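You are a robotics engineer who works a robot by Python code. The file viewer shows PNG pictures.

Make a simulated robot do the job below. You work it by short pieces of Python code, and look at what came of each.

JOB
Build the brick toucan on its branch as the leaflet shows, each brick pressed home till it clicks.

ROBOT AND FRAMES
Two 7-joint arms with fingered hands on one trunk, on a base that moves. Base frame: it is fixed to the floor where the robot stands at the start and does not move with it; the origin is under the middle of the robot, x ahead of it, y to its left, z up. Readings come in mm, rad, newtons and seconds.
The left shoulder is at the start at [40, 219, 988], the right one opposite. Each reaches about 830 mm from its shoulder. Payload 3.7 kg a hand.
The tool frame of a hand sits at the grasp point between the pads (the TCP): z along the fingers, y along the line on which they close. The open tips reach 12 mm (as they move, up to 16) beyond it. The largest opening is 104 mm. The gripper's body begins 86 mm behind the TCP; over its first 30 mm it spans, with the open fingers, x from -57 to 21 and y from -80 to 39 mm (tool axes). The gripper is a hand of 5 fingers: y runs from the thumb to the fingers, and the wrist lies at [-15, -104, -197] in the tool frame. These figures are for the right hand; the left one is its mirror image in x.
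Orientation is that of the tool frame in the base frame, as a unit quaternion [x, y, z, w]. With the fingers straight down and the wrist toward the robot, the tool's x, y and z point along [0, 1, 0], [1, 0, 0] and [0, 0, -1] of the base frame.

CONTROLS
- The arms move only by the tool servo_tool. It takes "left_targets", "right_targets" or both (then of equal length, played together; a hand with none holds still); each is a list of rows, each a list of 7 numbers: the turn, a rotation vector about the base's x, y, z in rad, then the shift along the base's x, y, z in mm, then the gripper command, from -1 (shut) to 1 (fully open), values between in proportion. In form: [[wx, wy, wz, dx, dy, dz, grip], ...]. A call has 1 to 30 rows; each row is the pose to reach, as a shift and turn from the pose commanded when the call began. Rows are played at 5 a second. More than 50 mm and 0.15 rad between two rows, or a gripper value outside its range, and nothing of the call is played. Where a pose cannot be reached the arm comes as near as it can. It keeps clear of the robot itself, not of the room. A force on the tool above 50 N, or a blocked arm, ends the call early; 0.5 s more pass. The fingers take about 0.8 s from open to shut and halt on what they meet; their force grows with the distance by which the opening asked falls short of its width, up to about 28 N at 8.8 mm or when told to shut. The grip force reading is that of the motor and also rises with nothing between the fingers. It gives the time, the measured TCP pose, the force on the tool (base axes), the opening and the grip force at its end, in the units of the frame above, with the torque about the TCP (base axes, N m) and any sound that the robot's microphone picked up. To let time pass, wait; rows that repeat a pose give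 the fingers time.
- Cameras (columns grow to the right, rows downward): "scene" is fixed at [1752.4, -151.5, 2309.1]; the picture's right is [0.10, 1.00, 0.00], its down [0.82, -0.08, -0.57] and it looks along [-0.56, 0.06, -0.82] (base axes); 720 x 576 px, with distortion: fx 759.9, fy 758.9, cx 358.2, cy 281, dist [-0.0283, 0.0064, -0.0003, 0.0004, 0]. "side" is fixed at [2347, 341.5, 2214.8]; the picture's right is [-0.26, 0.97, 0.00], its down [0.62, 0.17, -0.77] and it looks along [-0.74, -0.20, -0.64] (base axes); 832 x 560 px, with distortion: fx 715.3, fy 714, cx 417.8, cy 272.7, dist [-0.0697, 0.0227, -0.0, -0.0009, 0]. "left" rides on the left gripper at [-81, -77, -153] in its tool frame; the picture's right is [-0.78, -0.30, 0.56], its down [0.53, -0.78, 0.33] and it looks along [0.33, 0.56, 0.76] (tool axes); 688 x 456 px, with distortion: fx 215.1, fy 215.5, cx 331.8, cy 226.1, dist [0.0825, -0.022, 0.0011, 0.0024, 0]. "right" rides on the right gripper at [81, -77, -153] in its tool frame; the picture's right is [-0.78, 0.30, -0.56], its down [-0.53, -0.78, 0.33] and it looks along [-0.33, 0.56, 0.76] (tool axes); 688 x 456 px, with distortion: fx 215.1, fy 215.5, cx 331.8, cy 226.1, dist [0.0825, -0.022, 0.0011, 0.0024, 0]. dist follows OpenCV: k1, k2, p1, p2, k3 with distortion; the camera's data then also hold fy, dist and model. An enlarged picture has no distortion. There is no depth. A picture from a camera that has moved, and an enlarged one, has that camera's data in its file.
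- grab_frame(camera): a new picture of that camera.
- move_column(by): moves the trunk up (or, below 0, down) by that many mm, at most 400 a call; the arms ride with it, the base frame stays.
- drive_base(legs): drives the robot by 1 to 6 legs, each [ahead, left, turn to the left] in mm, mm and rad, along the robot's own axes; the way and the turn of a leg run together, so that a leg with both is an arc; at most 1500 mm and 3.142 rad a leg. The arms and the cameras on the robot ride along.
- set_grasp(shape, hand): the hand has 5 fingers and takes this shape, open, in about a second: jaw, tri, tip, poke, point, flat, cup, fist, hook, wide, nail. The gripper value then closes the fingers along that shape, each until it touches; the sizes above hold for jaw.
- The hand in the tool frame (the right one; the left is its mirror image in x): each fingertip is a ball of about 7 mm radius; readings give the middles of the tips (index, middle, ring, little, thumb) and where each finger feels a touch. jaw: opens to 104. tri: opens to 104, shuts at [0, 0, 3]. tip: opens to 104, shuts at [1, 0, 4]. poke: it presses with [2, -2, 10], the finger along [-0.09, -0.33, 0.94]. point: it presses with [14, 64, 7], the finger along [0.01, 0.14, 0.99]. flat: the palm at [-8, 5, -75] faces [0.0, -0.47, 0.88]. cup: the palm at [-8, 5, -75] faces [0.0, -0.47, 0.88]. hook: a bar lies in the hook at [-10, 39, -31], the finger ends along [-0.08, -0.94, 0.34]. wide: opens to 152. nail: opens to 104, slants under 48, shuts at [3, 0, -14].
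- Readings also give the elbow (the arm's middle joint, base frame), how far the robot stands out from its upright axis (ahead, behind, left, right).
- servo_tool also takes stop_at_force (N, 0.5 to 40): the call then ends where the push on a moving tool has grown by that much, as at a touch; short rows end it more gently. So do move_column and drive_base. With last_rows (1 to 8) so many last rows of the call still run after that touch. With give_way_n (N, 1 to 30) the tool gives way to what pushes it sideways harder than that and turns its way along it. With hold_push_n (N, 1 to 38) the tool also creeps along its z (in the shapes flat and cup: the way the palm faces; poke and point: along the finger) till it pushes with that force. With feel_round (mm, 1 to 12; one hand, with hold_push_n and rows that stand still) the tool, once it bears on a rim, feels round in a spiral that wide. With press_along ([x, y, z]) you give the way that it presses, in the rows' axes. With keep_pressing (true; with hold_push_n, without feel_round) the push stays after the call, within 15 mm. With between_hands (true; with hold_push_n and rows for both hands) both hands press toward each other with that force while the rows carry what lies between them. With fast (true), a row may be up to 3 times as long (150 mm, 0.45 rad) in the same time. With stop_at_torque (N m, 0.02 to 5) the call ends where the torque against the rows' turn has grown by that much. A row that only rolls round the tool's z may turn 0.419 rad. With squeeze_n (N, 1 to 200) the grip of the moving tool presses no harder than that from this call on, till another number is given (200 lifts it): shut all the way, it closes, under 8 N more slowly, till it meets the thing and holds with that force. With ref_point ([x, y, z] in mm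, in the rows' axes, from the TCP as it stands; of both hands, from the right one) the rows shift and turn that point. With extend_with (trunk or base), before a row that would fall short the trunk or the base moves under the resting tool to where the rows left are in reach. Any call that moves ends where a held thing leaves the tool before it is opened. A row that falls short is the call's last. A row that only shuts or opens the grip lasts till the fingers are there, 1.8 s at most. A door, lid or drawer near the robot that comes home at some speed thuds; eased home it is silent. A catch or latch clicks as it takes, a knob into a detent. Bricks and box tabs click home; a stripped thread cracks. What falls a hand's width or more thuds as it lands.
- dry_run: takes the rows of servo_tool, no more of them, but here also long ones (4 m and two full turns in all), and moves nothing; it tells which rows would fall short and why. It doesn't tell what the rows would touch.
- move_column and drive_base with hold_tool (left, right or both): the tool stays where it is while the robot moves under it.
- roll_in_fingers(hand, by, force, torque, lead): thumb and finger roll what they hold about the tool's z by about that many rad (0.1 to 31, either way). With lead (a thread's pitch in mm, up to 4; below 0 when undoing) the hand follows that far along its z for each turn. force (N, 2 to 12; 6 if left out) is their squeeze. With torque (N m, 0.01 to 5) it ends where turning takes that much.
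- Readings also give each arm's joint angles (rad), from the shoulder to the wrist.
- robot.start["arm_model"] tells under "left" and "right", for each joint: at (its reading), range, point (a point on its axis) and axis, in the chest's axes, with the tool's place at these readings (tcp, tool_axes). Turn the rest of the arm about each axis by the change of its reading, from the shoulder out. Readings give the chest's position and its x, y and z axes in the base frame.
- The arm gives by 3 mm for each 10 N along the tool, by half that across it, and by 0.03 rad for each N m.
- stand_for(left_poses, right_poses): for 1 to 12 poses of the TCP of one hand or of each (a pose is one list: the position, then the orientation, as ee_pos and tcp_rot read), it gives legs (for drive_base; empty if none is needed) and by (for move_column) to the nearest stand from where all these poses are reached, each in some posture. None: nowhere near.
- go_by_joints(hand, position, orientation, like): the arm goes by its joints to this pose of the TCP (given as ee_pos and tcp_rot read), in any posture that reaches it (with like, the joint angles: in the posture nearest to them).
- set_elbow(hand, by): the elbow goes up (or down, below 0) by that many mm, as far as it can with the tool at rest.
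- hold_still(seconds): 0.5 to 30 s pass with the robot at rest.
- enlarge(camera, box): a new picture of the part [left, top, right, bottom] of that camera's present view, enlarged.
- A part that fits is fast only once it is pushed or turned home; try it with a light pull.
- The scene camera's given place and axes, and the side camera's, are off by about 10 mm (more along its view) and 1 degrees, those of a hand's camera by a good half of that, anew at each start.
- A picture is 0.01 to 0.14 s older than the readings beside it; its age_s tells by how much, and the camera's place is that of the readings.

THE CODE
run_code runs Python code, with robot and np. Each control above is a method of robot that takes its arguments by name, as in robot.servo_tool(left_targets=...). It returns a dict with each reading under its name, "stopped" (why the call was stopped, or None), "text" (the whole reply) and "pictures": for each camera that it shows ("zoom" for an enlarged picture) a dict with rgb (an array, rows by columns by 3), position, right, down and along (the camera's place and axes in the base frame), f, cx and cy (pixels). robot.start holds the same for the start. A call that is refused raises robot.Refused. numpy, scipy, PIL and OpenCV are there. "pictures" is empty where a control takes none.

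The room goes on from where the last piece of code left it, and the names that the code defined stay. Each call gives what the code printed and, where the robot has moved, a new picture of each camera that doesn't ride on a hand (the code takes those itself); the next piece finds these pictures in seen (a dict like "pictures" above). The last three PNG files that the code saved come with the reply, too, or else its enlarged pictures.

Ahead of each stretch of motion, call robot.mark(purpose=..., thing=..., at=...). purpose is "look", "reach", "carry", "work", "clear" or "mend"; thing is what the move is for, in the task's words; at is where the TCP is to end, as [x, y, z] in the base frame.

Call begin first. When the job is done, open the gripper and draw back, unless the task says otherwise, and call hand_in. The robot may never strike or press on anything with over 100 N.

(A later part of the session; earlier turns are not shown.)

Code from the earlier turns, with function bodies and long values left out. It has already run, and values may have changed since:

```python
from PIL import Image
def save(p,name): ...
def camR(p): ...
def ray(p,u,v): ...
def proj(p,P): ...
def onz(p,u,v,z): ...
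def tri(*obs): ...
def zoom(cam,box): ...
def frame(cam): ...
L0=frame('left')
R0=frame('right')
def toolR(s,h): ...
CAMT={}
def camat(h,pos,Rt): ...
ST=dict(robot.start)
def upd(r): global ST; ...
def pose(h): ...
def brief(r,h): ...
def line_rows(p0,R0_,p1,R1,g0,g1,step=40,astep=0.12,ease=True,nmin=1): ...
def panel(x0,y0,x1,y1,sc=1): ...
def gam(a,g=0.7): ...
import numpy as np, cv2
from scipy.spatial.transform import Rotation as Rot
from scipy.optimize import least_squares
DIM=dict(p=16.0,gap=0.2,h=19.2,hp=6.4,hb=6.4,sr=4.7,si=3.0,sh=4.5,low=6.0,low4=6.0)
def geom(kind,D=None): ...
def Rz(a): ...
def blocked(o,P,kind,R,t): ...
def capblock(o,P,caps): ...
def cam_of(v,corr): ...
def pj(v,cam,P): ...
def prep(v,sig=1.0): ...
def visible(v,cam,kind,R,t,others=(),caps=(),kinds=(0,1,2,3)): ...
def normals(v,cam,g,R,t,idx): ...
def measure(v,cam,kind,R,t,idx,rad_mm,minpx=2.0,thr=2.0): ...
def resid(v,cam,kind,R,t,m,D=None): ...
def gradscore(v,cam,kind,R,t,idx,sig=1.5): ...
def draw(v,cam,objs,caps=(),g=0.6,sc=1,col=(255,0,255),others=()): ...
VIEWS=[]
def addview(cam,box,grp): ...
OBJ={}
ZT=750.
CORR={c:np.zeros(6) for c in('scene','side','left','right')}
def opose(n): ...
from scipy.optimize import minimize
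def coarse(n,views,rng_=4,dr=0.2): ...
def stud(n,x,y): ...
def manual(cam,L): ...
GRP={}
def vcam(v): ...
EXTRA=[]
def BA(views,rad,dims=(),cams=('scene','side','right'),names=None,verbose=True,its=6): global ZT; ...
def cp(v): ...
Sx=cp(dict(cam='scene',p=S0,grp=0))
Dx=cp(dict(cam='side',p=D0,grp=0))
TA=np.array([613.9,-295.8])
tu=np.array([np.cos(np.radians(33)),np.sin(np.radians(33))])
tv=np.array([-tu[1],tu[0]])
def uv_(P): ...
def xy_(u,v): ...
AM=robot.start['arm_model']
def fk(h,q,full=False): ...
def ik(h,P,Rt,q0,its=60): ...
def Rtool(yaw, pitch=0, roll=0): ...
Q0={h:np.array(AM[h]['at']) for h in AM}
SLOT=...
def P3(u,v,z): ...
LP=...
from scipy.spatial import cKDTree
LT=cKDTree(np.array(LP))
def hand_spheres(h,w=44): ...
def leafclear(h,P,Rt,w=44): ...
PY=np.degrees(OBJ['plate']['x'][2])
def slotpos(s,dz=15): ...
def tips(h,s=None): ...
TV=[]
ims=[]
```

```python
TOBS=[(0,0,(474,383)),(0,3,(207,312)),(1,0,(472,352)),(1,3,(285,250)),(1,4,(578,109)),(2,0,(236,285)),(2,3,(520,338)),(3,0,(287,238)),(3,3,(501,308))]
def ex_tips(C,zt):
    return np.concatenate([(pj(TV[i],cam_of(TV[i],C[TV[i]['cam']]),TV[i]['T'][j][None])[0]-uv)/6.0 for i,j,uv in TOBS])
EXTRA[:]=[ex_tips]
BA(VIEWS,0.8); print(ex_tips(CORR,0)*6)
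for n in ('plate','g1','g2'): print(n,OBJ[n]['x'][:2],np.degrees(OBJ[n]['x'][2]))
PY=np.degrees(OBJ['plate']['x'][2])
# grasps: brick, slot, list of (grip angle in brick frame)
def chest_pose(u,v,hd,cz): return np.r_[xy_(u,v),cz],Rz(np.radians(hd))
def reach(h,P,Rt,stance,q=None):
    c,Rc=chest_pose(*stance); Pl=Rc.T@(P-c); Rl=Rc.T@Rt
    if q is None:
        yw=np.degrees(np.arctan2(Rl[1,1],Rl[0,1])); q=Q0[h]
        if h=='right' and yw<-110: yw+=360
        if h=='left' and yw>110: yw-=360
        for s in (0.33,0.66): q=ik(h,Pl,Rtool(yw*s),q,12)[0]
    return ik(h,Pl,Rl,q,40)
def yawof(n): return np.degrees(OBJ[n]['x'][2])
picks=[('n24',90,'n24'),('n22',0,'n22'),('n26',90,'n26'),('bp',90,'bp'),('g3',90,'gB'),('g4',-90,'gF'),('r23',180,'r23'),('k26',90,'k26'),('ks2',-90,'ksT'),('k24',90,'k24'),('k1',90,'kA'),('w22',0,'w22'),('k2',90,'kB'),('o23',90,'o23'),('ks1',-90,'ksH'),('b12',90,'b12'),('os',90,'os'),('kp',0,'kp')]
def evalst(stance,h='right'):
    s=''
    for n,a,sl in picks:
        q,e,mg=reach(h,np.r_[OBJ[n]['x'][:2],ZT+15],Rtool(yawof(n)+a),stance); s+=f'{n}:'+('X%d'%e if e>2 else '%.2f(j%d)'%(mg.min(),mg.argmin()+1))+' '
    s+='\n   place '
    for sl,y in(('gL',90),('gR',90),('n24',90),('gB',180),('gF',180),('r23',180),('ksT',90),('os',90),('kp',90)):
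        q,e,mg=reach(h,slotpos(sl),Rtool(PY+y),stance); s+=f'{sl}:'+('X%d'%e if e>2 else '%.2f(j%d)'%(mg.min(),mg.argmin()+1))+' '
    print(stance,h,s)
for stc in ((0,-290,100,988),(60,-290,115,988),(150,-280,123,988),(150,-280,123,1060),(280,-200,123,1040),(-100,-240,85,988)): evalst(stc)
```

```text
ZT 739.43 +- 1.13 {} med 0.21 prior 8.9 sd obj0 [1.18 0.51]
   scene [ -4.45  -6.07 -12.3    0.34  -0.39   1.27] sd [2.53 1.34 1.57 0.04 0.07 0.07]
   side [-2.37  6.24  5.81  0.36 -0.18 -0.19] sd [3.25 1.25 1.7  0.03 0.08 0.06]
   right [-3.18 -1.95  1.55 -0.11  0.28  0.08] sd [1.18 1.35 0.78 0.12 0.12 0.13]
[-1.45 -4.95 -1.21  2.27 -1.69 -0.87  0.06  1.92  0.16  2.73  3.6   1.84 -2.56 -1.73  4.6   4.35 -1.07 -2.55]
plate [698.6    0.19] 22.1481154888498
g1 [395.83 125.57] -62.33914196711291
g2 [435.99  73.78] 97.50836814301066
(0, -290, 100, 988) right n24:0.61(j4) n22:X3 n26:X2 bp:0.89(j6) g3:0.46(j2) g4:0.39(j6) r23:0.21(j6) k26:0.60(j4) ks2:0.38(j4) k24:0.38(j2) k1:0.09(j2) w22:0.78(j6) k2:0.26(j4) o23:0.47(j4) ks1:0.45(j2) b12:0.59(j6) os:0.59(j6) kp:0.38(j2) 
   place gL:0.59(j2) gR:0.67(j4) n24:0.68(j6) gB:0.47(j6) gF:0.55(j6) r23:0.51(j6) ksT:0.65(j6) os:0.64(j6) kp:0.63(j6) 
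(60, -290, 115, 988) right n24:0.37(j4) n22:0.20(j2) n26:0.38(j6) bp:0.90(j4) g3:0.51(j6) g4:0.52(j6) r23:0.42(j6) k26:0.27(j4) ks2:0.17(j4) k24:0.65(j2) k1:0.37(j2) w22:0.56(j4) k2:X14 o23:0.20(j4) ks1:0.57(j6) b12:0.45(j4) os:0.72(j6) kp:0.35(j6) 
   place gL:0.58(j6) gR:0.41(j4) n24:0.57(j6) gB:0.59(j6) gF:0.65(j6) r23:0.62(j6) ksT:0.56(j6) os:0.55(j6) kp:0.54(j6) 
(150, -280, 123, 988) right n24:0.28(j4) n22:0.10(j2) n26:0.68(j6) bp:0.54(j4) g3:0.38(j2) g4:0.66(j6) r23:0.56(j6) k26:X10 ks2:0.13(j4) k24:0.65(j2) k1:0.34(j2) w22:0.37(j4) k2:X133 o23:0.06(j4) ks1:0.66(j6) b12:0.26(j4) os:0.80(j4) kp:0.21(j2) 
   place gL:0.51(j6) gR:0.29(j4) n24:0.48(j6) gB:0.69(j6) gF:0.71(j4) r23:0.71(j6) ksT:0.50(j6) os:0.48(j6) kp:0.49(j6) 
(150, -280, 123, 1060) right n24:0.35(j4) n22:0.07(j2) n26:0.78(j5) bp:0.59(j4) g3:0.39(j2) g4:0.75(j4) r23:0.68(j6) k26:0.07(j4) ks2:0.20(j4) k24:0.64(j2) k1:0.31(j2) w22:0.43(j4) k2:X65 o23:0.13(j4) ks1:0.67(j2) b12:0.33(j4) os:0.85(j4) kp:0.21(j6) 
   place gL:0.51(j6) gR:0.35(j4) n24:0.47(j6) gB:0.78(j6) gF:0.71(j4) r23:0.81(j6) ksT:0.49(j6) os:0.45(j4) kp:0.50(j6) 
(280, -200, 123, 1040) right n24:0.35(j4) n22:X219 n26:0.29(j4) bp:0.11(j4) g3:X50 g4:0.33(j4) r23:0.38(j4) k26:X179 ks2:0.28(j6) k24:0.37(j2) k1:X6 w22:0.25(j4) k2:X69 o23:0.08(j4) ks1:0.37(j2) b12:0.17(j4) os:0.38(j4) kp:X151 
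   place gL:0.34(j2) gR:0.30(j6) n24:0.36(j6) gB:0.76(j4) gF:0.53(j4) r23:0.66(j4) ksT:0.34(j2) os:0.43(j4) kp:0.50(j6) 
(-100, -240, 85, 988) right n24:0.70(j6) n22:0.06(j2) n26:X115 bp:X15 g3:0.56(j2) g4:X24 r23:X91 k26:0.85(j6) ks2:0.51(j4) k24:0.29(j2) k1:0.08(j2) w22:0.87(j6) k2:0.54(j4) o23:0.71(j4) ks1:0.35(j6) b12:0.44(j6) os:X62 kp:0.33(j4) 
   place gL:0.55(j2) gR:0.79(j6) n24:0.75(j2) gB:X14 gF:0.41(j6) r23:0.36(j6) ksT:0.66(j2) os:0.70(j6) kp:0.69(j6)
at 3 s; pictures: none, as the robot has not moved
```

```python
robot.mark(purpose='reach',thing='green slope bricks',at=[396,126,756])
r=upd(robot.set_grasp(shape='tip',hand='left')); 
r=upd(robot.set_grasp(shape='tip',hand='right')); print(r['text'])
a=zoom('side',[335,110,425,200]); b=zoom('scene',[205,100,305,200]); c=frame('right')
Image.fromarray(np.hstack([a['rgb'][:563],b['rgb'][:563]])).save('a.png'); save(c,'b.png')
```

```text
clock: 5.1
left_ee_pos: [574.2, 487.3, 978.0]
left_tcp_rot: [0.842, 0.473, -0.028, 0.258]
left_force: [-0.3, -0.6, -0.6]
left_ft_torque: [-0.01, -0.01, 0.0]
left_width: 104.0
left_finger_force: 0.0
left_shape: tip
left_fingertips: [[0.5, 57.9, 2.6], [9.0, -3.6, -46.7], [24.5, -6.5, -54.4], [35.3, -8.7, -60.5], [0.7, -60.5, 1.1]]
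left_joint angles: [1.543, 0.923, -0.565, 0.534, 1.724, -1.593, -0.778]
left_elbow: [237.7, 465.7, 998.4]
right_ee_pos: [500.4, -262.5, 967.2]
right_tcp_rot: [0.708, 0.707, -0.001, -0.001]
right_force: [-0.2, 0.2, 0.1]
right_ft_torque: [-0.01, -0.02, -0.01]
right_width: 103.1
right_finger_force: 0.0
right_shape: tip
right_fingertips: [[1.0, 58.2, 3.3], [-9.6, -4.1, -42.2], [-25.2, -8.8, -50.4], [-36.0, -9.8, -55.1], [0.5, -58.7, 2.0]]
right_joint angles: [1.449, 0.869, -0.77, 1.838, 1.152, -1.834, 0.719]
right_elbow: [254.2, -450.8, 975.0]
trunk travel left (down, up): [-225.0, 246.0]
robot x, y, heading: [0.4, 0.3, 0.005]
stands out: [634.0, 428.0, 696.0, 531.0]
chest position: [2.2, 0.3, 987.1]
chest axes: [[1.0, 0.0, -0.0016], [0.0, 1.0, -0.0009], [0.0016, 0.0009, 1.0]]
at 5 s; pictures: scene, side, a.png, b.png
```

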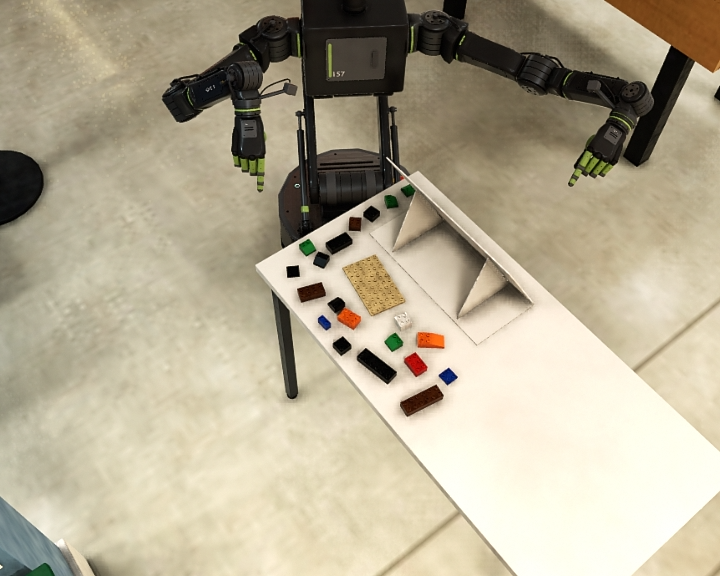

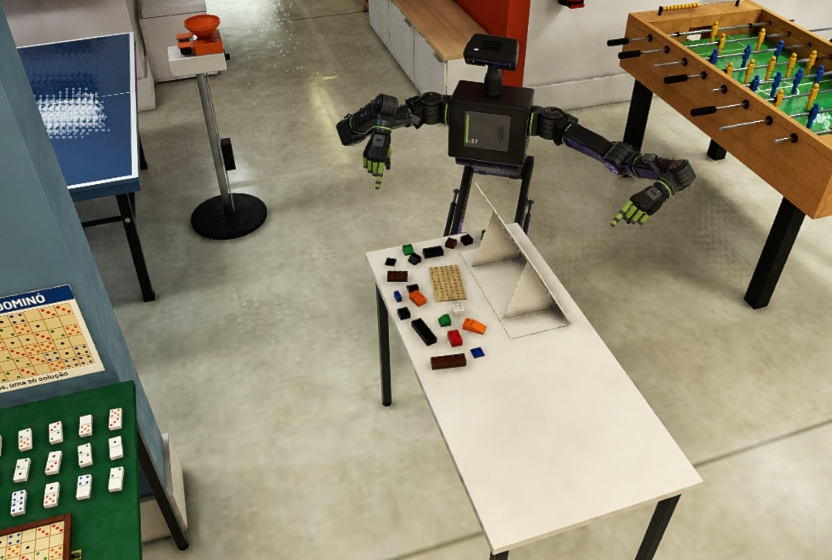

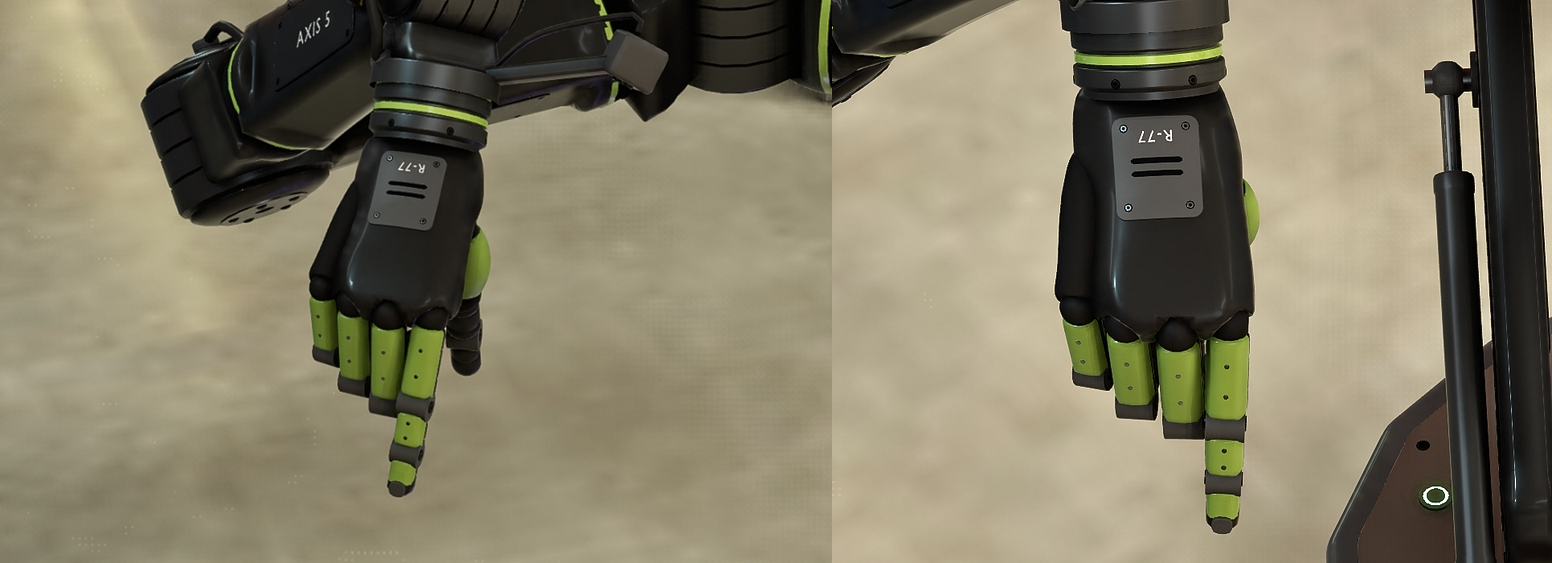

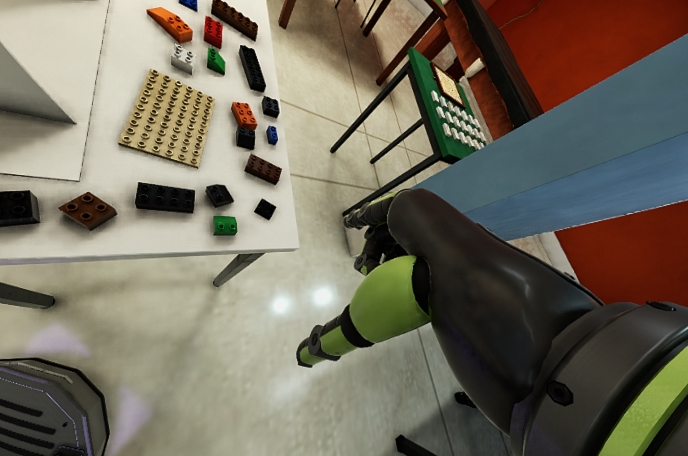

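```python
for h in('left','right'):
    p=frame(h); P,Rt=pose(h); print(h,Rt.T@(p['position']-P),(camR(p)@Rt).round(4).tolist())
def hand_spheres(h,w=44):
    S=[((1,w/2+7,3),7.5),((0,-w/2-7,3),7.5),((2,w/2+13,-18),9),((3,w/2+16,-42),10),((4,w/4+20,-65),11),((0,-w/2-14,-20),10),((0,-w/2-22,-50),15),((0,-45,-75),20)]
    S+=[((-10,-4,-43),8),((-10,14,-38),9),((-11,34,-50),10),((-27,-8,-50),8),((-27,12,-46),9),((-29,29,-57),10),((-38,-9,-55),8),((-42,8,-55),9),((-46,20,-68),10)]
    for x in (4,-17,-38): S+=[((x,12,-90),19),((x,-15,-105),22),((x,-50,-105),25)]
    S+=[((-15,-55,-140),38),((-15,-80,-165),38),((-15,-104,-197),45),((88,-88,-166),24),((50,-85,-165),12)]
    C=np.array([s[0] for s in S],float); 
    if h=='left': C[:,0]*=-1
    return C,np.array([s[1] for s in S],float)
dz=ZT-741.8; LT=cKDTree(np.array(LP)+np.array([1.2,2,dz]))
def bpose(n): k,R,t=opose(n); return R,t
def grasp_pose(n,ang,loc,roll=0,tipc=(0.6,0,3.2)):
    R,t=bpose(n); Rt=Rtool(yawof(n)+ang,0,roll); return R@np.array(loc,float)+t-Rt@np.array(tipc),Rt
for h,n,ang in(('left','g1',90),('right','g2',-90)):
    for roll in(-25,-20,-15,-10,0,10,15,20,25):
        P,Rt=grasp_pose(n,ang,(-3,0,13),roll)
        q,e,mg=reach(h,P,Rt,(*uv_([2,0]),0,987))
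        print(h,roll,'top leans',uv_(-Rt[:2,2]*100+TA),'clear',[round(leafclear(h,P-Rt[:,2]*d,Rt,46)) for d in(0,20,40,60)],'up',[round(leafclear(h,P+[0,0,d],Rt,46)) for d in(20,40,60)],'ik',round(e,1),round(mg.min(),2),mg.argmin()+1)
```

```text
left [ -83.12  -76.12 -153.76] [[-0.7749, -0.2969, 0.558], [0.5358, -0.777, 0.3306], [0.3354, 0.5551, 0.7612]]
right [  80.49  -74.65 -154.39] [[-0.776, 0.2948, -0.5575], [-0.5343, -0.777, 0.3328], [-0.335, 0.5562, 0.7605]]
left -25 top leans [ 3.93 42.08] clear [9, 15, 26, 40] up [13, 18, 24] ik 0.0 0.01 4
left -20 top leans [ 3.18 34.05] clear [8, 14, 25, 37] up [13, 17, 24] ik 0.2 0.04 4
left -15 top leans [ 2.41 25.77] clear [7, 14, 23, 34] up [13, 17, 24] ik 0.2 0.08 4
left -10 top leans [ 1.62 17.29] clear [6, 13, 21, 31] up [13, 17, 24] ik 0.2 0.12 4
left 0 top leans [0. 0.] clear [6, 11, 17, 24] up [11, 17, 24] ik 0.2 0.21 4
left 10 top leans [ -1.62 -17.29] clear [4, 7, 11, 16] up [8, 16, 24] ik 0.1 0.32 6
left 15 top leans [ -2.41 -25.77] clear [2, 5, 9, 12] up [8, 14, 23] ik 0.1 0.32 6
left 20 top leans [ -3.18 -34.05] clear [2, 4, 5, 7] up [5, 13, 21] ik 0.1 0.31 6
left 25 top leans [ -3.93 -42.08] clear [3, 4, 4, 5] up [4, 10, 18] ik 0.1 0.3 6
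right -25 top leans [18.19 38.15] clear [-1, -6, 0, -3] up [1, -7, -1] ik 0.1 0.23 2
right -20 top leans [14.72 30.87] clear [1, -1, -5, -7] up [4, -4, -3] ik 0.1 0.3 2
right -15 top leans [11.14 23.36] clear [4, 3, -7, -4] up [5, 0, -2] ik 0.1 0.36 2
right -10 top leans [ 7.47 15.67] clear [8, 6, -2, -2] up [7, 4, 0] ik 0.1 0.43 2
right 0 top leans [0. 0.] clear [19, 16, 14, 7] up [16, 14, 7] ik 0.0 0.52 6
right 10 top leans [ -7.47 -15.67] clear [33, 30, 28, 27] up [27, 23, 17] ik 0.0 0.57 4
right 15 top leans [-11.14 -23.36] clear [40, 38, 37, 36] up [34, 29, 23] ik 0.0 0.54 4
right 20 top leans [-14.72 -30.87] clear [47, 47, 47, 47] up [41, 35, 28] ik 0.0 0.51 4
right 25 top leans [-18.19 -38.15] clear [55, 56, 57, 59] up [48, 42, 34] ik 0.0 0.49 4
at 5 s; pictures: none, as the robot has not moved
```

```python
MOUNT={'left':[CAMT['left']],'right':[CAMT['right']]}
def orth(M): U,_,Vt=np.linalg.svd(M); return U@Vt
def campose(h,p=None,add=True):
    p=p or frame(h); P,Rt=pose(h)
    if add:
        s=(Rt.T@(p['position']-P),camR(p)@Rt)
        if np.linalg.norm(s[0]-MOUNT[h][-1][0])>0.35: MOUNT[h].append(s)
    nom=np.array([81. if h=='right' else -81,-77,-153])
    c=(np.sum([m[0] for m in MOUNT[h]],0)+2*nom)/(len(MOUNT[h])+2); A=orth(np.mean([m[1] for m in MOUNT[h]],0))
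    if h in FIXM: c,A=FIXM[h]
    Rt=orth(camR(p)).T@A; return np.array(p['position'])-Rt@c,Rt
FIXM={}
def ypr(R,near=0):
    y=R[:,1]; yaw=np.degrees(np.arctan2(y[1],y[0])); yaw+=360*np.round((near-yaw)/360)
    e=Rot.from_matrix(Rtool(yaw).T@R).as_euler('xyz',degrees=True)
    f=lambda x:Rot.from_matrix(Rtool(*x).T@R).as_rotvec()
    return least_squares(f,[yaw,e[0],e[1]]).x
def path_rows(P0,R0_,pts,R1,g0,g1,yaw0=None,yaw1=None,step=44,astep=0.135,rot_span=(0,1),g_span=(0,0.7),vend=0.3,vstart=0.4,rnd=3):
    # pts: via points and the end; corners are rounded; the turn is spread over rot_span of the way
    C=np.array([P0]+list(pts),float)
    for _ in range(rnd):
        if len(C)>2: C=np.vstack([C[:1]]+[[0.75*a+0.25*b,0.25*a+0.75*b] for a,b in zip(C[:-1],C[1:])]+[C[-1:]])
    s=np.r_[0,np.cumsum(np.linalg.norm(np.diff(C,axis=0),axis=1))]; L=max(s[-1],1e-6)
    a0=ypr(R0_,0 if yaw0 is None else yaw0); a1=ypr(R1,a0[0] if yaw1 is None else yaw1)
    t=np.linspace(0,1,241); X=np.stack([np.interp(t*L,s,C[:,i]) for i in range(3)],1)
    def sm(t,sp): x=np.clip((t-sp[0])/(sp[1]-sp[0]),0,1); return 0.5*x+0.5*(3*x*x-2*x**3)
    A=a0+(a1-a0)*sm(t,rot_span)[:,None]
    dc=np.maximum(np.linalg.norm(np.diff(X,axis=0),axis=1)/step,np.radians(np.linalg.norm(np.diff(A,axis=0),axis=1))/astep); c=np.r_[0,np.cumsum(dc)]; T=c[-1]
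    cm=(c[1:]+c[:-1])/2; vel=np.minimum(1,np.minimum(np.sqrt(vstart**2+0.7*cm),np.sqrt(vend**2*0.3+0.55*(T-cm))))
    c=np.r_[0,np.cumsum(dc/vel+1e-9)]; n=max(1,int(np.ceil(c[-1]))); ti=np.interp(np.arange(1,n+1)/n*c[-1],c,t)
    rows=[];poses=[];prev=np.zeros(3)
    for tt in ti:
        P=np.array([np.interp(tt,t,X[:,i]) for i in range(3)]); R=Rtool(*(a0+(a1-a0)*sm(tt,rot_span)))
        w=Rot.from_matrix(R@R0_.T).as_rotvec(); nw=np.linalg.norm(w)
        if nw>1e-6:
            w2=w*(1-2*np.pi/nw)
            if np.linalg.norm(w2-prev)<np.linalg.norm(w-prev): w=w2
        prev=w; g=g0+(g1-g0)*float(np.clip((tt-g_span[0])/(g_span[1]-g_span[0]),0,1))
        rows.append([float(x) for x in(*w,*(P-P0),g)]); poses.append((P,R))
    return rows,poses
def gcmd(w): return w/52-1
print('board corner from first picture',uv_(onz(L0,413,283,ZT+2)))
P0,Rl=campose('left')
Pg,Rg=grasp_pose('g1',90,(-3,0,13),-12)
Ph=Pg-Rg[:,2]*45
rows,ps=path_rows(P0,Rl,[Ph-Rg[:,2]*70+np.r_[tv*50,0],Ph],Rg,1,gcmd(43),rot_span=(0,0.85))
print(len(rows),[round(leafclear('left',P,R,104 if i<3 else 70 if i<7 else 43)) for i,(P,R) in enumerate(ps)])
r=robot.dry_run(left_targets=rows+[[*rows[-1][:3],*(Pg-P0),rows[-1][6]]]); print(r['text'])
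if 'every row is in reach' in r['text']:
    robot.mark(purpose='reach',thing='green slope brick',at=[float(x) for x in Pg])
    r=upd(robot.servo_tool(left_targets=rows)); brief(r,'left'); print(r['left_fingertips'],r['left_joint angles'],Ph)
    f=frame('left'); save(f,'a.png'); print(campose('left',f)[0])
```

```text
board corner from first picture [ 95.09 484.39]
14 [237, 222, 205, 198, 185, 172, 159, 148, 130, 109, 82, 54, 34, 25]
left hand would fall short: row 11 (row 11: joint 4 at its end (1 is at the shoulder); short by 30.0 mm and 0.052 rad; another posture of the arm reaches the last pose; with extend_with the robot looks for a place from which the rows are in reach)
left fingertips at the last pose, as now bent (base frame): [[447.0, 156.0, 753.0], [384.0, 143.0, 799.0], [373.0, 157.0, 803.0], [366.0, 167.0, 807.0], [343.0, 101.0, 752.0]]
at 5 s; pictures: scene, side
```

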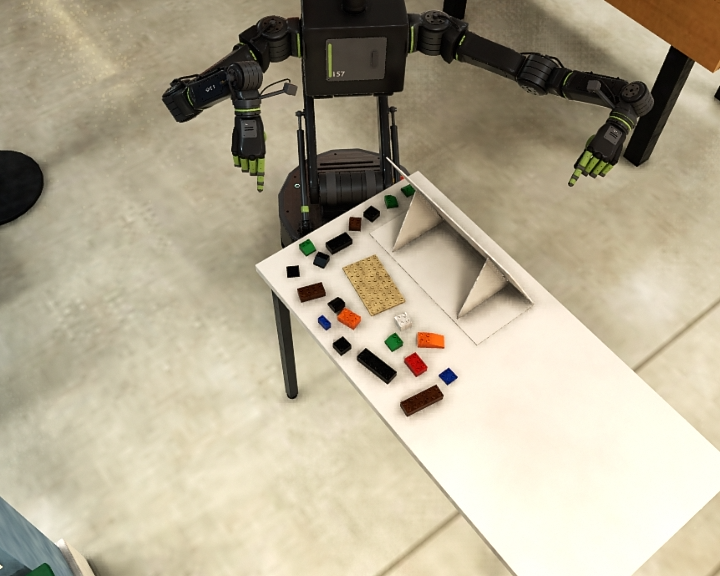

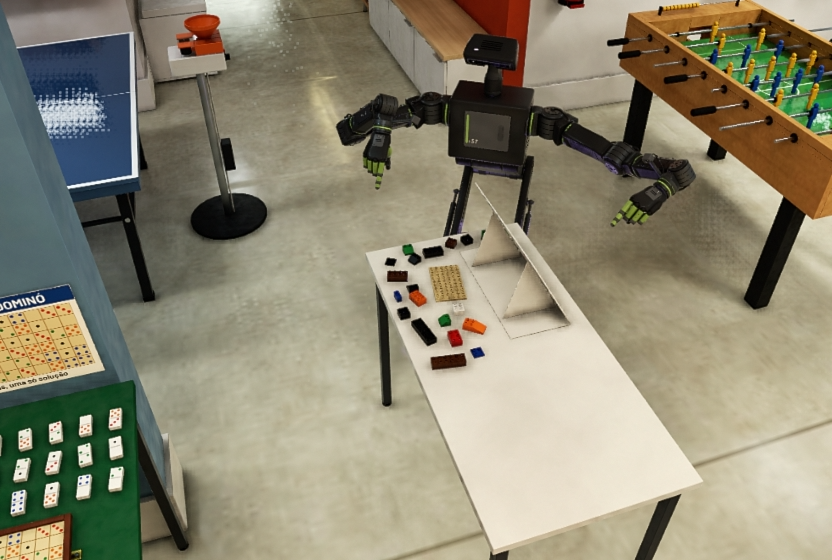

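```python
for roll in (-8,-4,0):
  for via in ([0,0,60],[15,20,40],[30,50,60]):
    Pg,Rg=grasp_pose('g1',90,(-3,0,13),roll); Ph=Pg+np.array([0,0,45.])+np.r_[tv*8,0]
    rows,ps=path_rows(P0,Rl,[Ph+np.array(via),Ph],Rg,1,gcmd(43),rot_span=(0,1))
    r=robot.dry_run(left_targets=rows+[[*rows[-1][:3],*(Pg-P0),rows[-1][6]]])
    print(roll,via,[round(leafclear('left',P,R,104 if i<3 else 70 if i<7 else 43)) for i,(P,R) in enumerate(ps)][-6:],r['text'].split('\n')[0][:200])
```

```text
-8 [0, 0, 60] [100, 77, 54, 39, 29, 25] every row is in reach
-8 [15, 20, 40] [99, 77, 55, 36, 27, 25] every row is in reach
-8 [30, 50, 60] [101, 79, 56, 37, 27, 25] every row is in reach
-4 [0, 0, 60] [100, 77, 54, 38, 29, 25] every row is in reach
-4 [15, 20, 40] [99, 77, 55, 36, 27, 25] every row is in reach
-4 [30, 50, 60] [101, 79, 56, 37, 27, 25] every row is in reach
0 [0, 0, 60] [100, 78, 55, 38, 29, 25] every row is in reach
0 [15, 20, 40] [99, 77, 55, 36, 27, 25] every row is in reach
0 [30, 50, 60] [101, 79, 57, 37, 27, 25] every row is in reach
at 5 s; pictures: scene, side
```

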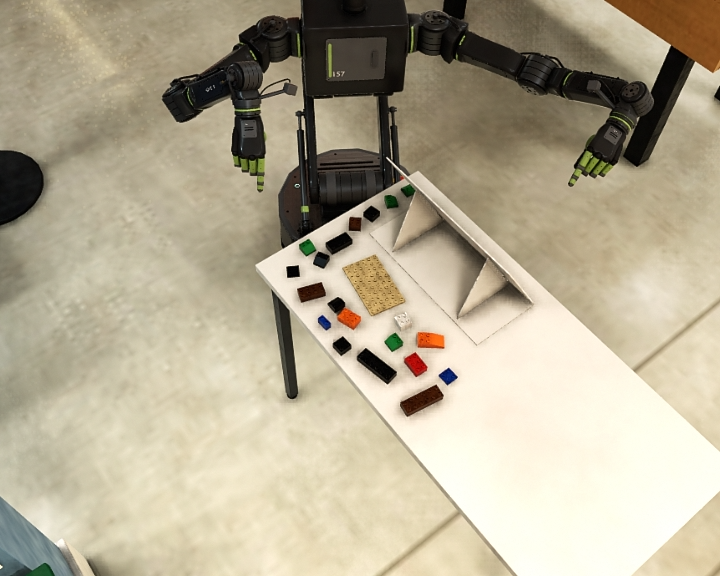

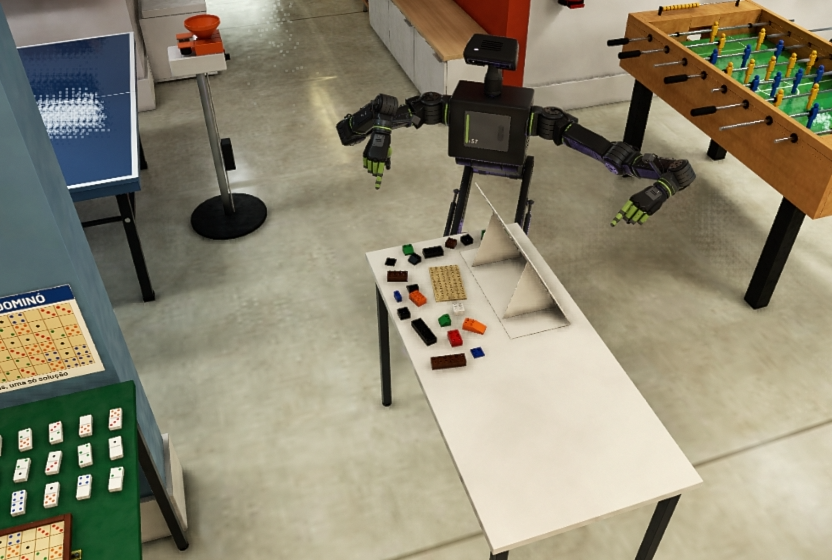

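```python
Pg,Rg=grasp_pose('g1',90,(-3,0,13),-5); Ph=Pg+np.array([0,0,45.])+np.r_[tv*8,0]
rows,ps=path_rows(P0,Rl,[Ph+np.array([15,20,45]),Ph],Rg,1,gcmd(43),rot_span=(0,1))
robot.mark(purpose='reach',thing='green slope brick',at=[float(x) for x in Pg])
r=upd(robot.servo_tool(left_targets=rows)); brief(r,'left'); print(r['left_fingertips'],r['left_joint angles'],Ph)
f=frame('left'); save(f,'a.png'); Pc,Rc=campose('left',f); print(Pc,ypr(Rc),ypr(Rg))
def handcaps(h,P=None,Rt=None,w=None):
    if P is None: P,Rt=campose(h,add=False)
    T=np.array(ST[h+'_fingertips'],float); sg=1 if h=='right' else -1
    caps=[]
    def chain(pts,rs):
        for a,b,ra,rb in zip(pts[:-1],pts[1:],rs[:-1],rs[1:]):
            a=np.array(a,float);b=np.array(b,float); n=int(np.linalg.norm(b-a)/4)+1
            for s in np.linspace(0,1,n+1): caps.append((Rt@(a+(b-a)*s)+P,ra+(rb-ra)*s))
    i=T[0]; t=T[4]
    chain([i,i*[1,0.8,1]+[sg*1,12,-18],[sg*4,i[1]*0.45+24,-42],[sg*6,22,-80]],[8.5,11,12,13])
    chain([t,t*[1,0.8,1]+[0,-13,-22],[0,t[1]*0.4-33,-50],[0,-48,-85]],[8.5,11.5,16,22])
    for j in(1,2,3): chain([T[j],T[j]+[0,20,4],T[j]+[0,38,-8]],[9,10,11])
    for x in (4,-17,-38): chain([[sg*x,12,-90],[sg*x,-15,-105],[sg*x,-50,-110]],[21,24,27])
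    return caps
def zoomat(cam,Pts,grp,pad=4,base=None):
    base=base or frame(cam); v0=dict(cam=cam,p=base,grp=grp); uv=proj(cp(v0),Pts); Hh_,W_=base['rgb'].shape[:2]
    b=[max(0,uv[:,0].min()-pad),max(0,uv[:,1].min()-pad),min(W_,uv[:,0].max()+pad),min(Hh_,uv[:,1].max()+pad)]
    return addview(cam,b,grp)
def corners(k,R,t):
    g=geom(k); return np.array([[x,y,z] for x in(-g['a'],g['a']) for y in(-g['b'],g['b']) for z in(0,g['h']+4.5)])@R.T+t
caps=handcaps('left',Pc,Rc)
LV=[zoomat('left',np.vstack([corners(*opose(n)) for n in ns]),2,8,f) for ns in(('g1',),('g2','k1'),('k1','n22'))]
for v in LV: v['caps']=caps
Image.fromarray(np.hstack([draw(v,vcam(v),[opose(n) for n in OBJ],caps) for v in LV])).save('b.png')
```

```text
t 9.2 stop: None | pos [391.0, 135.7, 799.2] F [-0.2, 0.7, -0.4] T [-0.04, 0.0, -0.01] w 42.3 ff 0.1 {}
[[-0.3, 28.1, 4.3], [9.0, -3.6, -46.7], [24.5, -6.5, -54.4], [36.0, -8.2, -61.8], [0.1, -30.2, 3.3]] [1.381, 0.679, -1.353, 2.384, 0.904, -2.004, 2.0] [390.23 134.65 800.67]
[390.79 135.53 799.48] [27.73 -0.35 -4.8 ] [27.66 -0.   -5.  ]
at 9 s; pictures: scene, side, a.png
```

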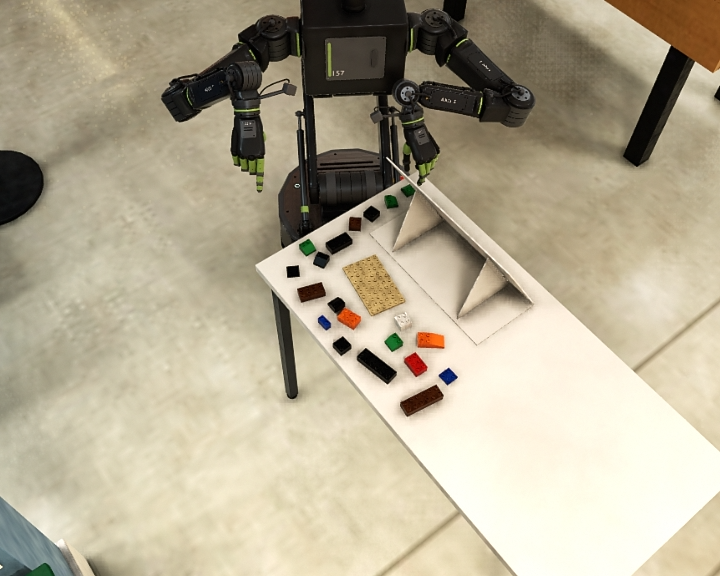

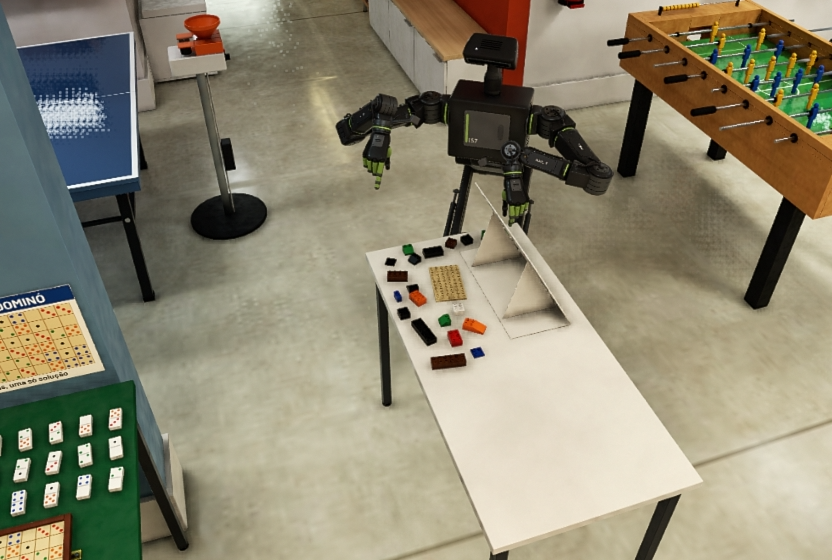

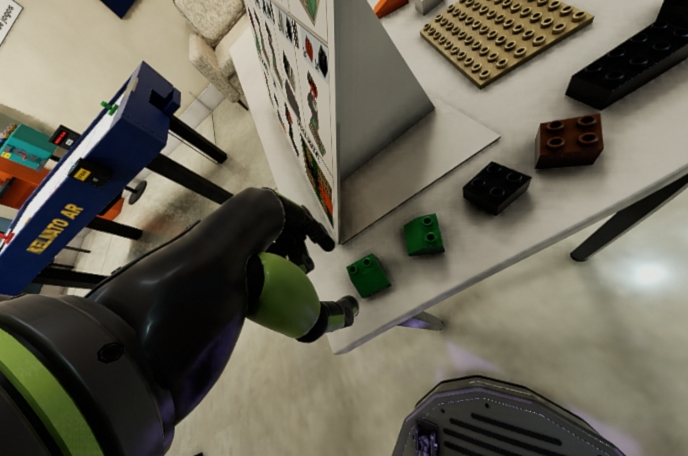

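```python
def coarse_cam(views,names,rng_=0.03):
    cam=views[0]['cam']; L=[]
    for v in views:
        c=vcam(v)
        for n in names:
            idx=visible(v,c,*opose(n),[],v.get('caps',()))
            if len(idx)>20: L.append((v,opose(n),idx))
    f=lambda c,s:-sum(gradscore(v,cam_of(v,c),*o,i,s) for v,o,i in L)
    c0=CORR[cam].copy(); g=np.arange(-rng_,rng_+1e-6,0.003)
    b=min([(f(c0+[0,0,0,a,b_,0],3.0),a,b_) for a in g for b_ in g]); c=c0+[0,0,0,b[1],b[2],0]
    sc=np.array([1,1,1,.004,.004,.004])
    for s in(3.0,1.5):
        r=minimize(lambda x:f(x*sc,s),c/sc,method='Powell',options=dict(xtol=0.02,ftol=1e-4)); c=r.x*sc
    return c
CORR['left']=coarse_cam(LV,['g1','g2','k1','n22']); print(CORR['left'])
LV.append(zoomat('left',corners(*opose('plate')),2,4,f))
VIEWS+=LV
for rad in(2.0,1.2,0.8): BA(VIEWS,rad,cams=('scene','side','right','left'),verbose=rad<1,its=4)
print(GRP,OBJ['g1'],OBJ['g2'])
def sheet(ims,name,cols=2,scale=1):
    h=max(i.shape[0] for i in ims); w=max(i.shape[1] for i in ims); rows=(len(ims)+cols-1)//cols; S=np.zeros((h*rows,w*cols,3),np.uint8)
    for k,i in enumerate(ims): S[(k//cols)*h:(k//cols)*h+i.shape[0],(k%cols)*w:(k%cols)*w+i.shape[1]]=i
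    if scale!=1: S=cv2.resize(S,None,fx=scale,fy=scale,interpolation=cv2.INTER_AREA)
    Image.fromarray(S).save(name)
sheet([draw(v,vcam(v),[opose(n) for n in OBJ],caps) for v in LV],'b.png')
print('board corner',uv_(onz(cp(dict(cam='left',p=f,grp=2)),341,244,ZT)), 'g1',uv_(OBJ['g1']['x'][:2]))
```

```text
[ 0.53  0.68  1.41 -0.01  0.02  0.  ]
ZT 739.51 +- 1.06 {} med 0.22 prior 13.5 sd obj0 [1.11 0.51]
   scene [ -4.39  -6.22 -12.45   0.34  -0.39   1.27] sd [2.45 1.24 1.48 0.04 0.07 0.07]
   side [-2.33  6.22  5.7   0.36 -0.18 -0.19] sd [3.16 1.24 1.62 0.03 0.08 0.06]
   right [-3.05 -2.01  1.51 -0.11  0.29  0.08] sd [1.12 1.27 0.77 0.12 0.12 0.13]
   left [-0.38  0.29  2.19 -0.53  0.74  0.1 ] sd [0.82 1.46 0.82 0.12 0.13 0.13]
{1: array([-0.05, -0.03,  0.02, -0.  ,  0.  ,  0.  ]), 2: array([-0.01,  0.  ,  0.03, -0.  ,  0.  ,  0.  ])} {'kind': ('s', 2, 2), 'x': array([396.04, 125.47,  -1.1 ])} {'kind': ('s', 2, 2), 'x': array([436.13,  73.75,   1.7 ])}
board corner [102.3  484.96] g1 [ 46.72 471.96]
at 9 s; pictures: b.png
```

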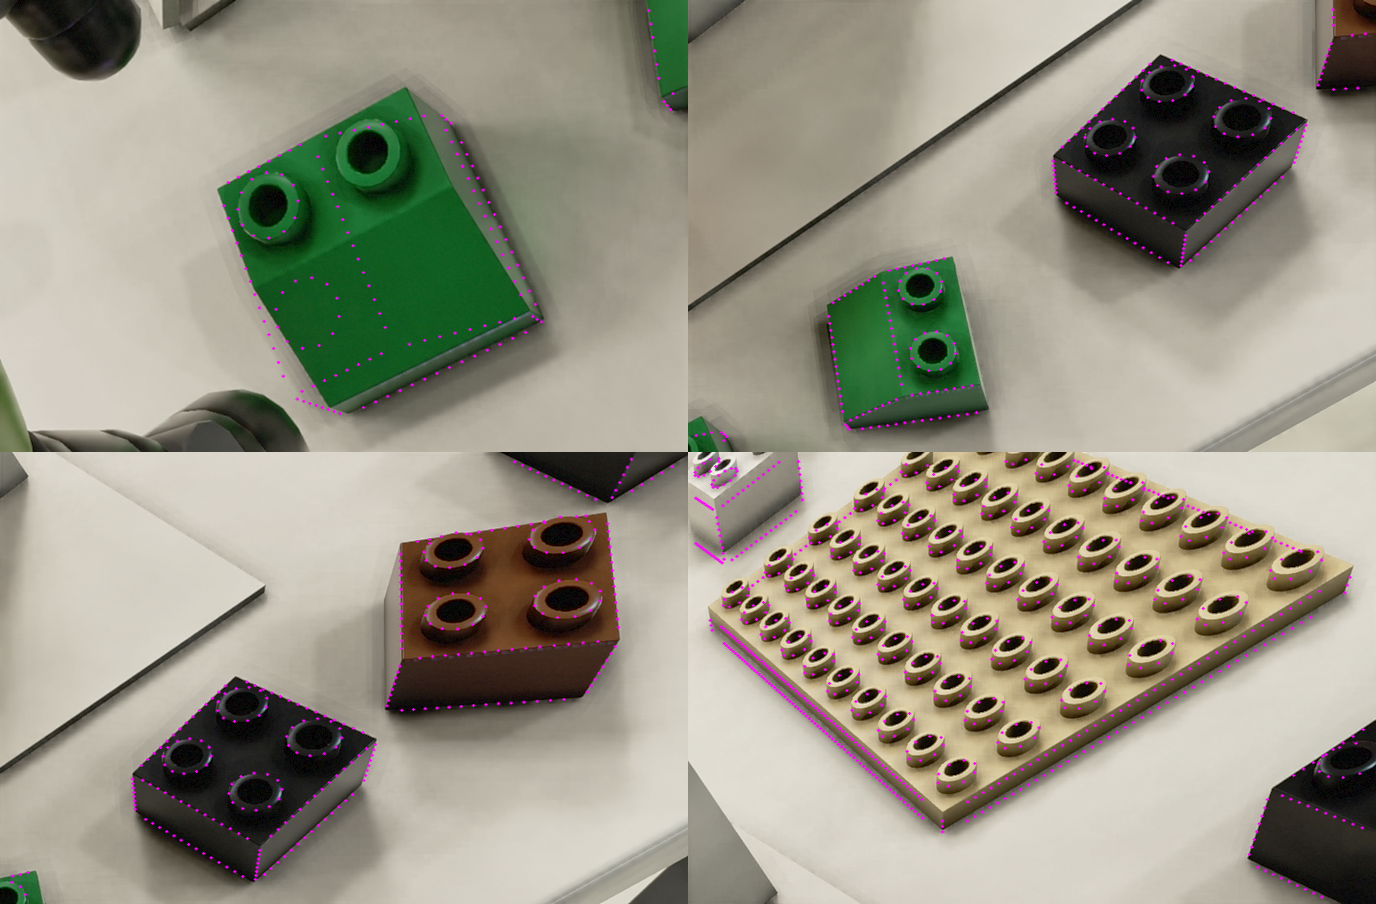

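```python
OBJ['g1']['x'][2]=np.radians(207); print(coarse('g1',[LV[0],VIEWS[3]],dr=0.2),OBJ['g1'])
CORR['left']=coarse_cam(LV,['g1','g2','k1','n22','plate'],0.009); print(CORR['left'])
for rad in(2.0,1.2,0.8): BA(VIEWS,rad,cams=('scene','side','right','left'),verbose=rad<1,its=4)
sheet([draw(v,vcam(v),[opose(n) for n in OBJ],caps) for v in LV],'b.png')
print(GRP,'g1',uv_(OBJ['g1']['x'][:2]),yawof('g1'))
print('board corner',uv_(onz(cp(LV[0]),163,26,ZT)))
Pc,Rc=campose('left')
for roll in(0,10,15,20,25):
    P,Rt=grasp_pose('g1',90,(-3,0,13),roll); Rt=Rtool(yawof('g1')+90-360,0,roll)
    q,e,mg=reach('left',P,Rt,(*uv_([2,0]),0,ST['chest position'][2]))
    print(roll,'top leans',uv_(-Rt[:2,2]*100+TA),'clear',[round(leafclear('left',P-Rt[:,2]*d,Rt,44)) for d in(0,20,40,60)],'up',[round(leafclear('left',P+[0,0,d],Rt,44)) for d in(20,40,60)],'ik',round(e,1),round(mg.min(),2),mg.argmin()+1)
print(ST['chest position'])
```

```text
2.0770574518570353 {'kind': ('s', 2, 2), 'x': array([396.18, 125.45,   3.62])}
[-2.22 -1.96  3.22  0.    0.   -0.  ]
ZT 739.26 +- 1.05 {} med 0.21 prior 10.5 sd obj0 [1.11 0.51]
   scene [ -4.21  -6.68 -12.25   0.36  -0.38   1.27] sd [2.42 1.18 1.47 0.03 0.07 0.07]
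   side [-2.01  6.18  5.94  0.37 -0.17 -0.19] sd [3.14 1.24 1.62 0.03 0.08 0.06]
   right [-3.18 -1.73  1.62 -0.11  0.29  0.08] sd [1.11 1.27 0.77 0.12 0.12 0.13]
   left [-1.78 -1.82  2.71  0.08  0.35 -0.05] sd [0.8  1.45 0.8  0.12 0.12 0.13]
{1: array([-0.05, -0.03,  0.03, -0.  ,  0.  ,  0.  ]), 2: array([-0.03, -0.03,  0.04,  0.  ,  0.  , -0.  ])} g1 [ 46.53 472.06] 207.64580917454376
board corner [103.11 488.32]
0 top leans [0. 0.] clear [1, 10, 17, 24] up [10, 17, 24] ik 0.0 0.36 4
10 top leans [-17.29   1.62] clear [12, 21, 31, 41] up [19, 27, 34] ik 0.0 0.24 4
15 top leans [-25.77   2.42] clear [18, 28, 39, 50] up [25, 32, 39] ik 0.1 0.19 4
20 top leans [-34.05   3.19] clear [25, 36, 47, 59] up [31, 38, 43] ik 0.1 0.14 4
25 top leans [-42.08   3.94] clear [32, 44, 56, 68] up [37, 43, 43] ik 0.1 0.09 4
[1.0, -1.1, 990.2]
at 9 s; pictures: b.png
```

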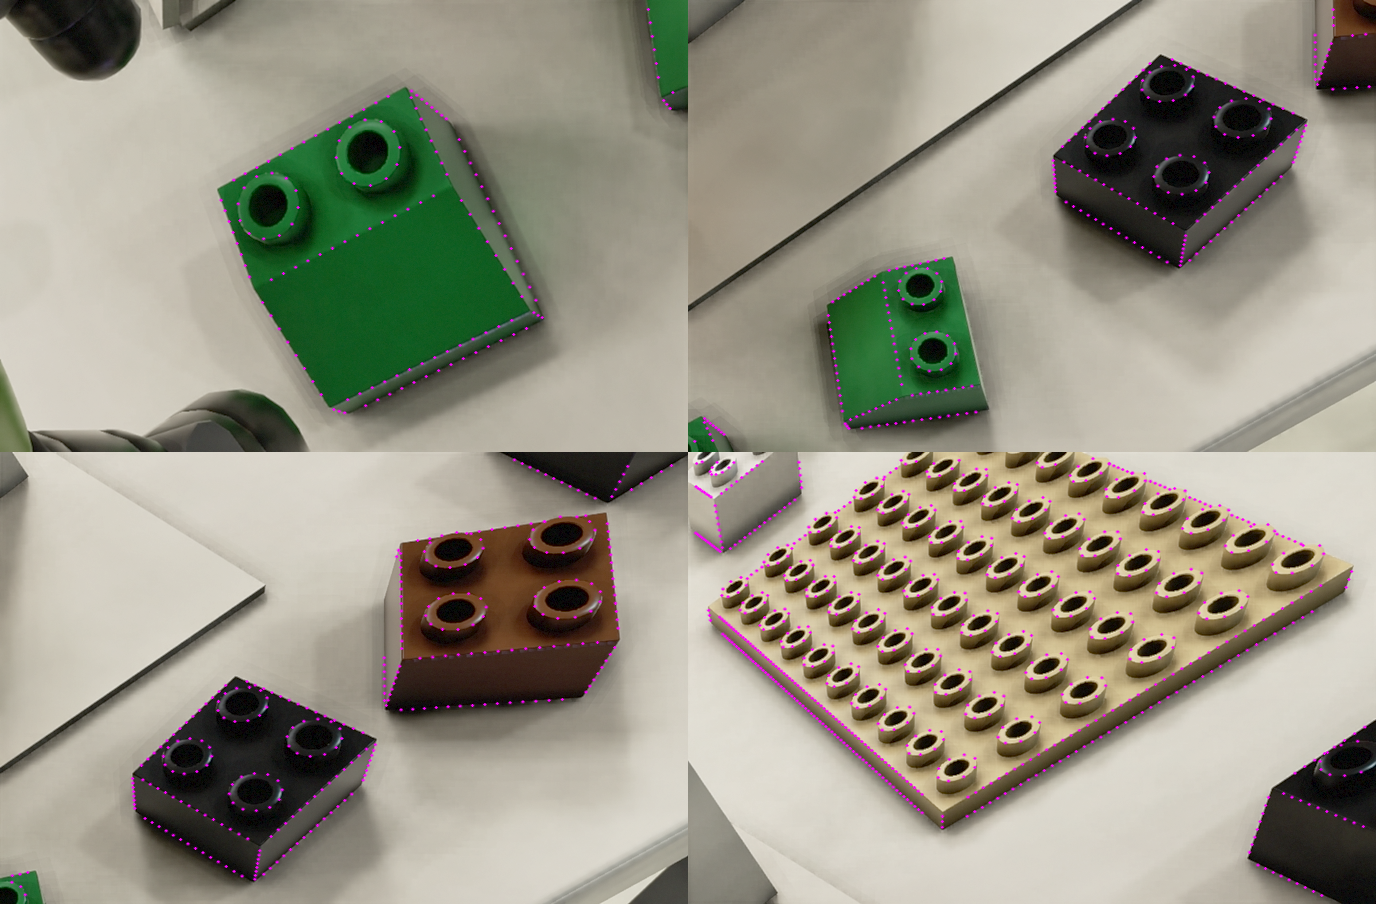

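```python
src=open('vis.py').read().replace("(0,h),(-a,h)]; cols","(D['rx'],h),(-a,h)]; cols")
_D=dict(DIM); exec(src); DIM.update(_D); DIM['rx']=-1.0; open('vis.py','w').write(src)
def vcam(v): return cam_of(v,CORR[v['cam']]+(GRP.get(v['grp'],0) if v['cam'] in('left','right') else 0))
def boxdist(C,k,R,t):
    g=geom(k); L=(C-t)@R; lo=np.array([-g['a']-.2,-g['b']-.2,0]); hi=np.array([g['a']+.2,g['b']+.2,g['h']+4.7])
    return np.linalg.norm(np.maximum(0,np.maximum(lo-L,L-hi)),axis=1)
ONTABLE=set(OBJ)-{'plate'}; BUILT={}
def plate_pose(): return opose('plate')
def slot_pose(s):
    x,y,z,a=SLOT[s]; k,R,t=plate_pose(); return R@Rz(np.radians(a)),t+R@np.array([x,y,z])
def world(skip=()):
    return [opose(n) for n in list(ONTABLE)+['plate'] if n not in skip]+[(OBJ[n]['kind'],*slot_pose(s)) for n,s in BUILT.items() if n not in skip]
def brickclear(h,P,Rt,w,skip=()):
    C,r=hand_spheres(h,w); C=C@Rt.T+P
    return min((boxdist(C,*o)-r).min() for o in world(skip))
def go(h,rows,check=True,**kw):
    if check:
        r=robot.dry_run(**{h+'_targets':rows})
        if 'every row is in reach' not in r['text']: raise RuntimeError(r['text'])
    r=upd(robot.servo_tool(**{h+'_targets':rows},**kw)); brief(r,h); return r
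Pg,Rg=grasp_pose('g1',-270,(-3.5,0,13),10); Ph=Pg+np.array([0,0,30.])
rows,ps=path_rows(Pc,Rc,[Ph+np.r_[-tu*8,12],Ph],Rg,gcmd(43),gcmd(44),yaw0=27,yaw1=-62,astep=0.145)
print(len(rows),[round(leafclear('left',P,R,44)) for P,R in ps],[round(brickclear('left',P,R,44)) for P,R in ps],brickclear('left',Pg,Rg,44,('g1',)))
robot.mark(purpose='reach',thing='green slope brick',at=[float(x) for x in Pg])
r=go('left',rows); print(r['left_fingertips'],r['left_joint angles'])
f=frame('left'); Pc,Rc=campose('left',f); print(Pc-Ph,ypr(Rc),ypr(Rg)); caps=handcaps('left',Pc,Rc)
LV2=[zoomat('left',np.vstack([corners(*opose(n)) for n in ns]),3,8,f) for ns in(('g1',),('g2','k1'),('k1','n22'))]
for v in LV2: v['caps']=caps
sheet([f['rgb']]+[draw(v,vcam(v),[opose(n) for n in OBJ],caps) for v in LV2],'b.png')
```

```text
13 [22, 21, 19, 19, 21, 24, 25, 26, 24, 23, 24, 24, 23] [28, 27, 26, 25, 24, 23, 22, 21, 20, 19, 18, 17, 16] 5.090737137678195
t 12.2 stop: None | pos [398.7, 127.5, 785.4] F [-0.2, -0.3, -0.3] T [-0.02, 0.04, 0.01] w 42.4 ff 0.0 {}
[[-0.3, 28.1, 4.3], [9.0, -3.6, -46.7], [24.5, -6.5, -54.4], [36.0, -8.2, -61.8], [0.1, -30.2, 3.3]] [1.534, 1.033, -1.536, 2.272, 1.286, -0.972, 0.171]
[ 1.03 -0.14 -0.41] [-62.66   0.09   9.77] [-62.35   0.    10.  ]
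at 12 s; pictures: scene, side, b.png
```

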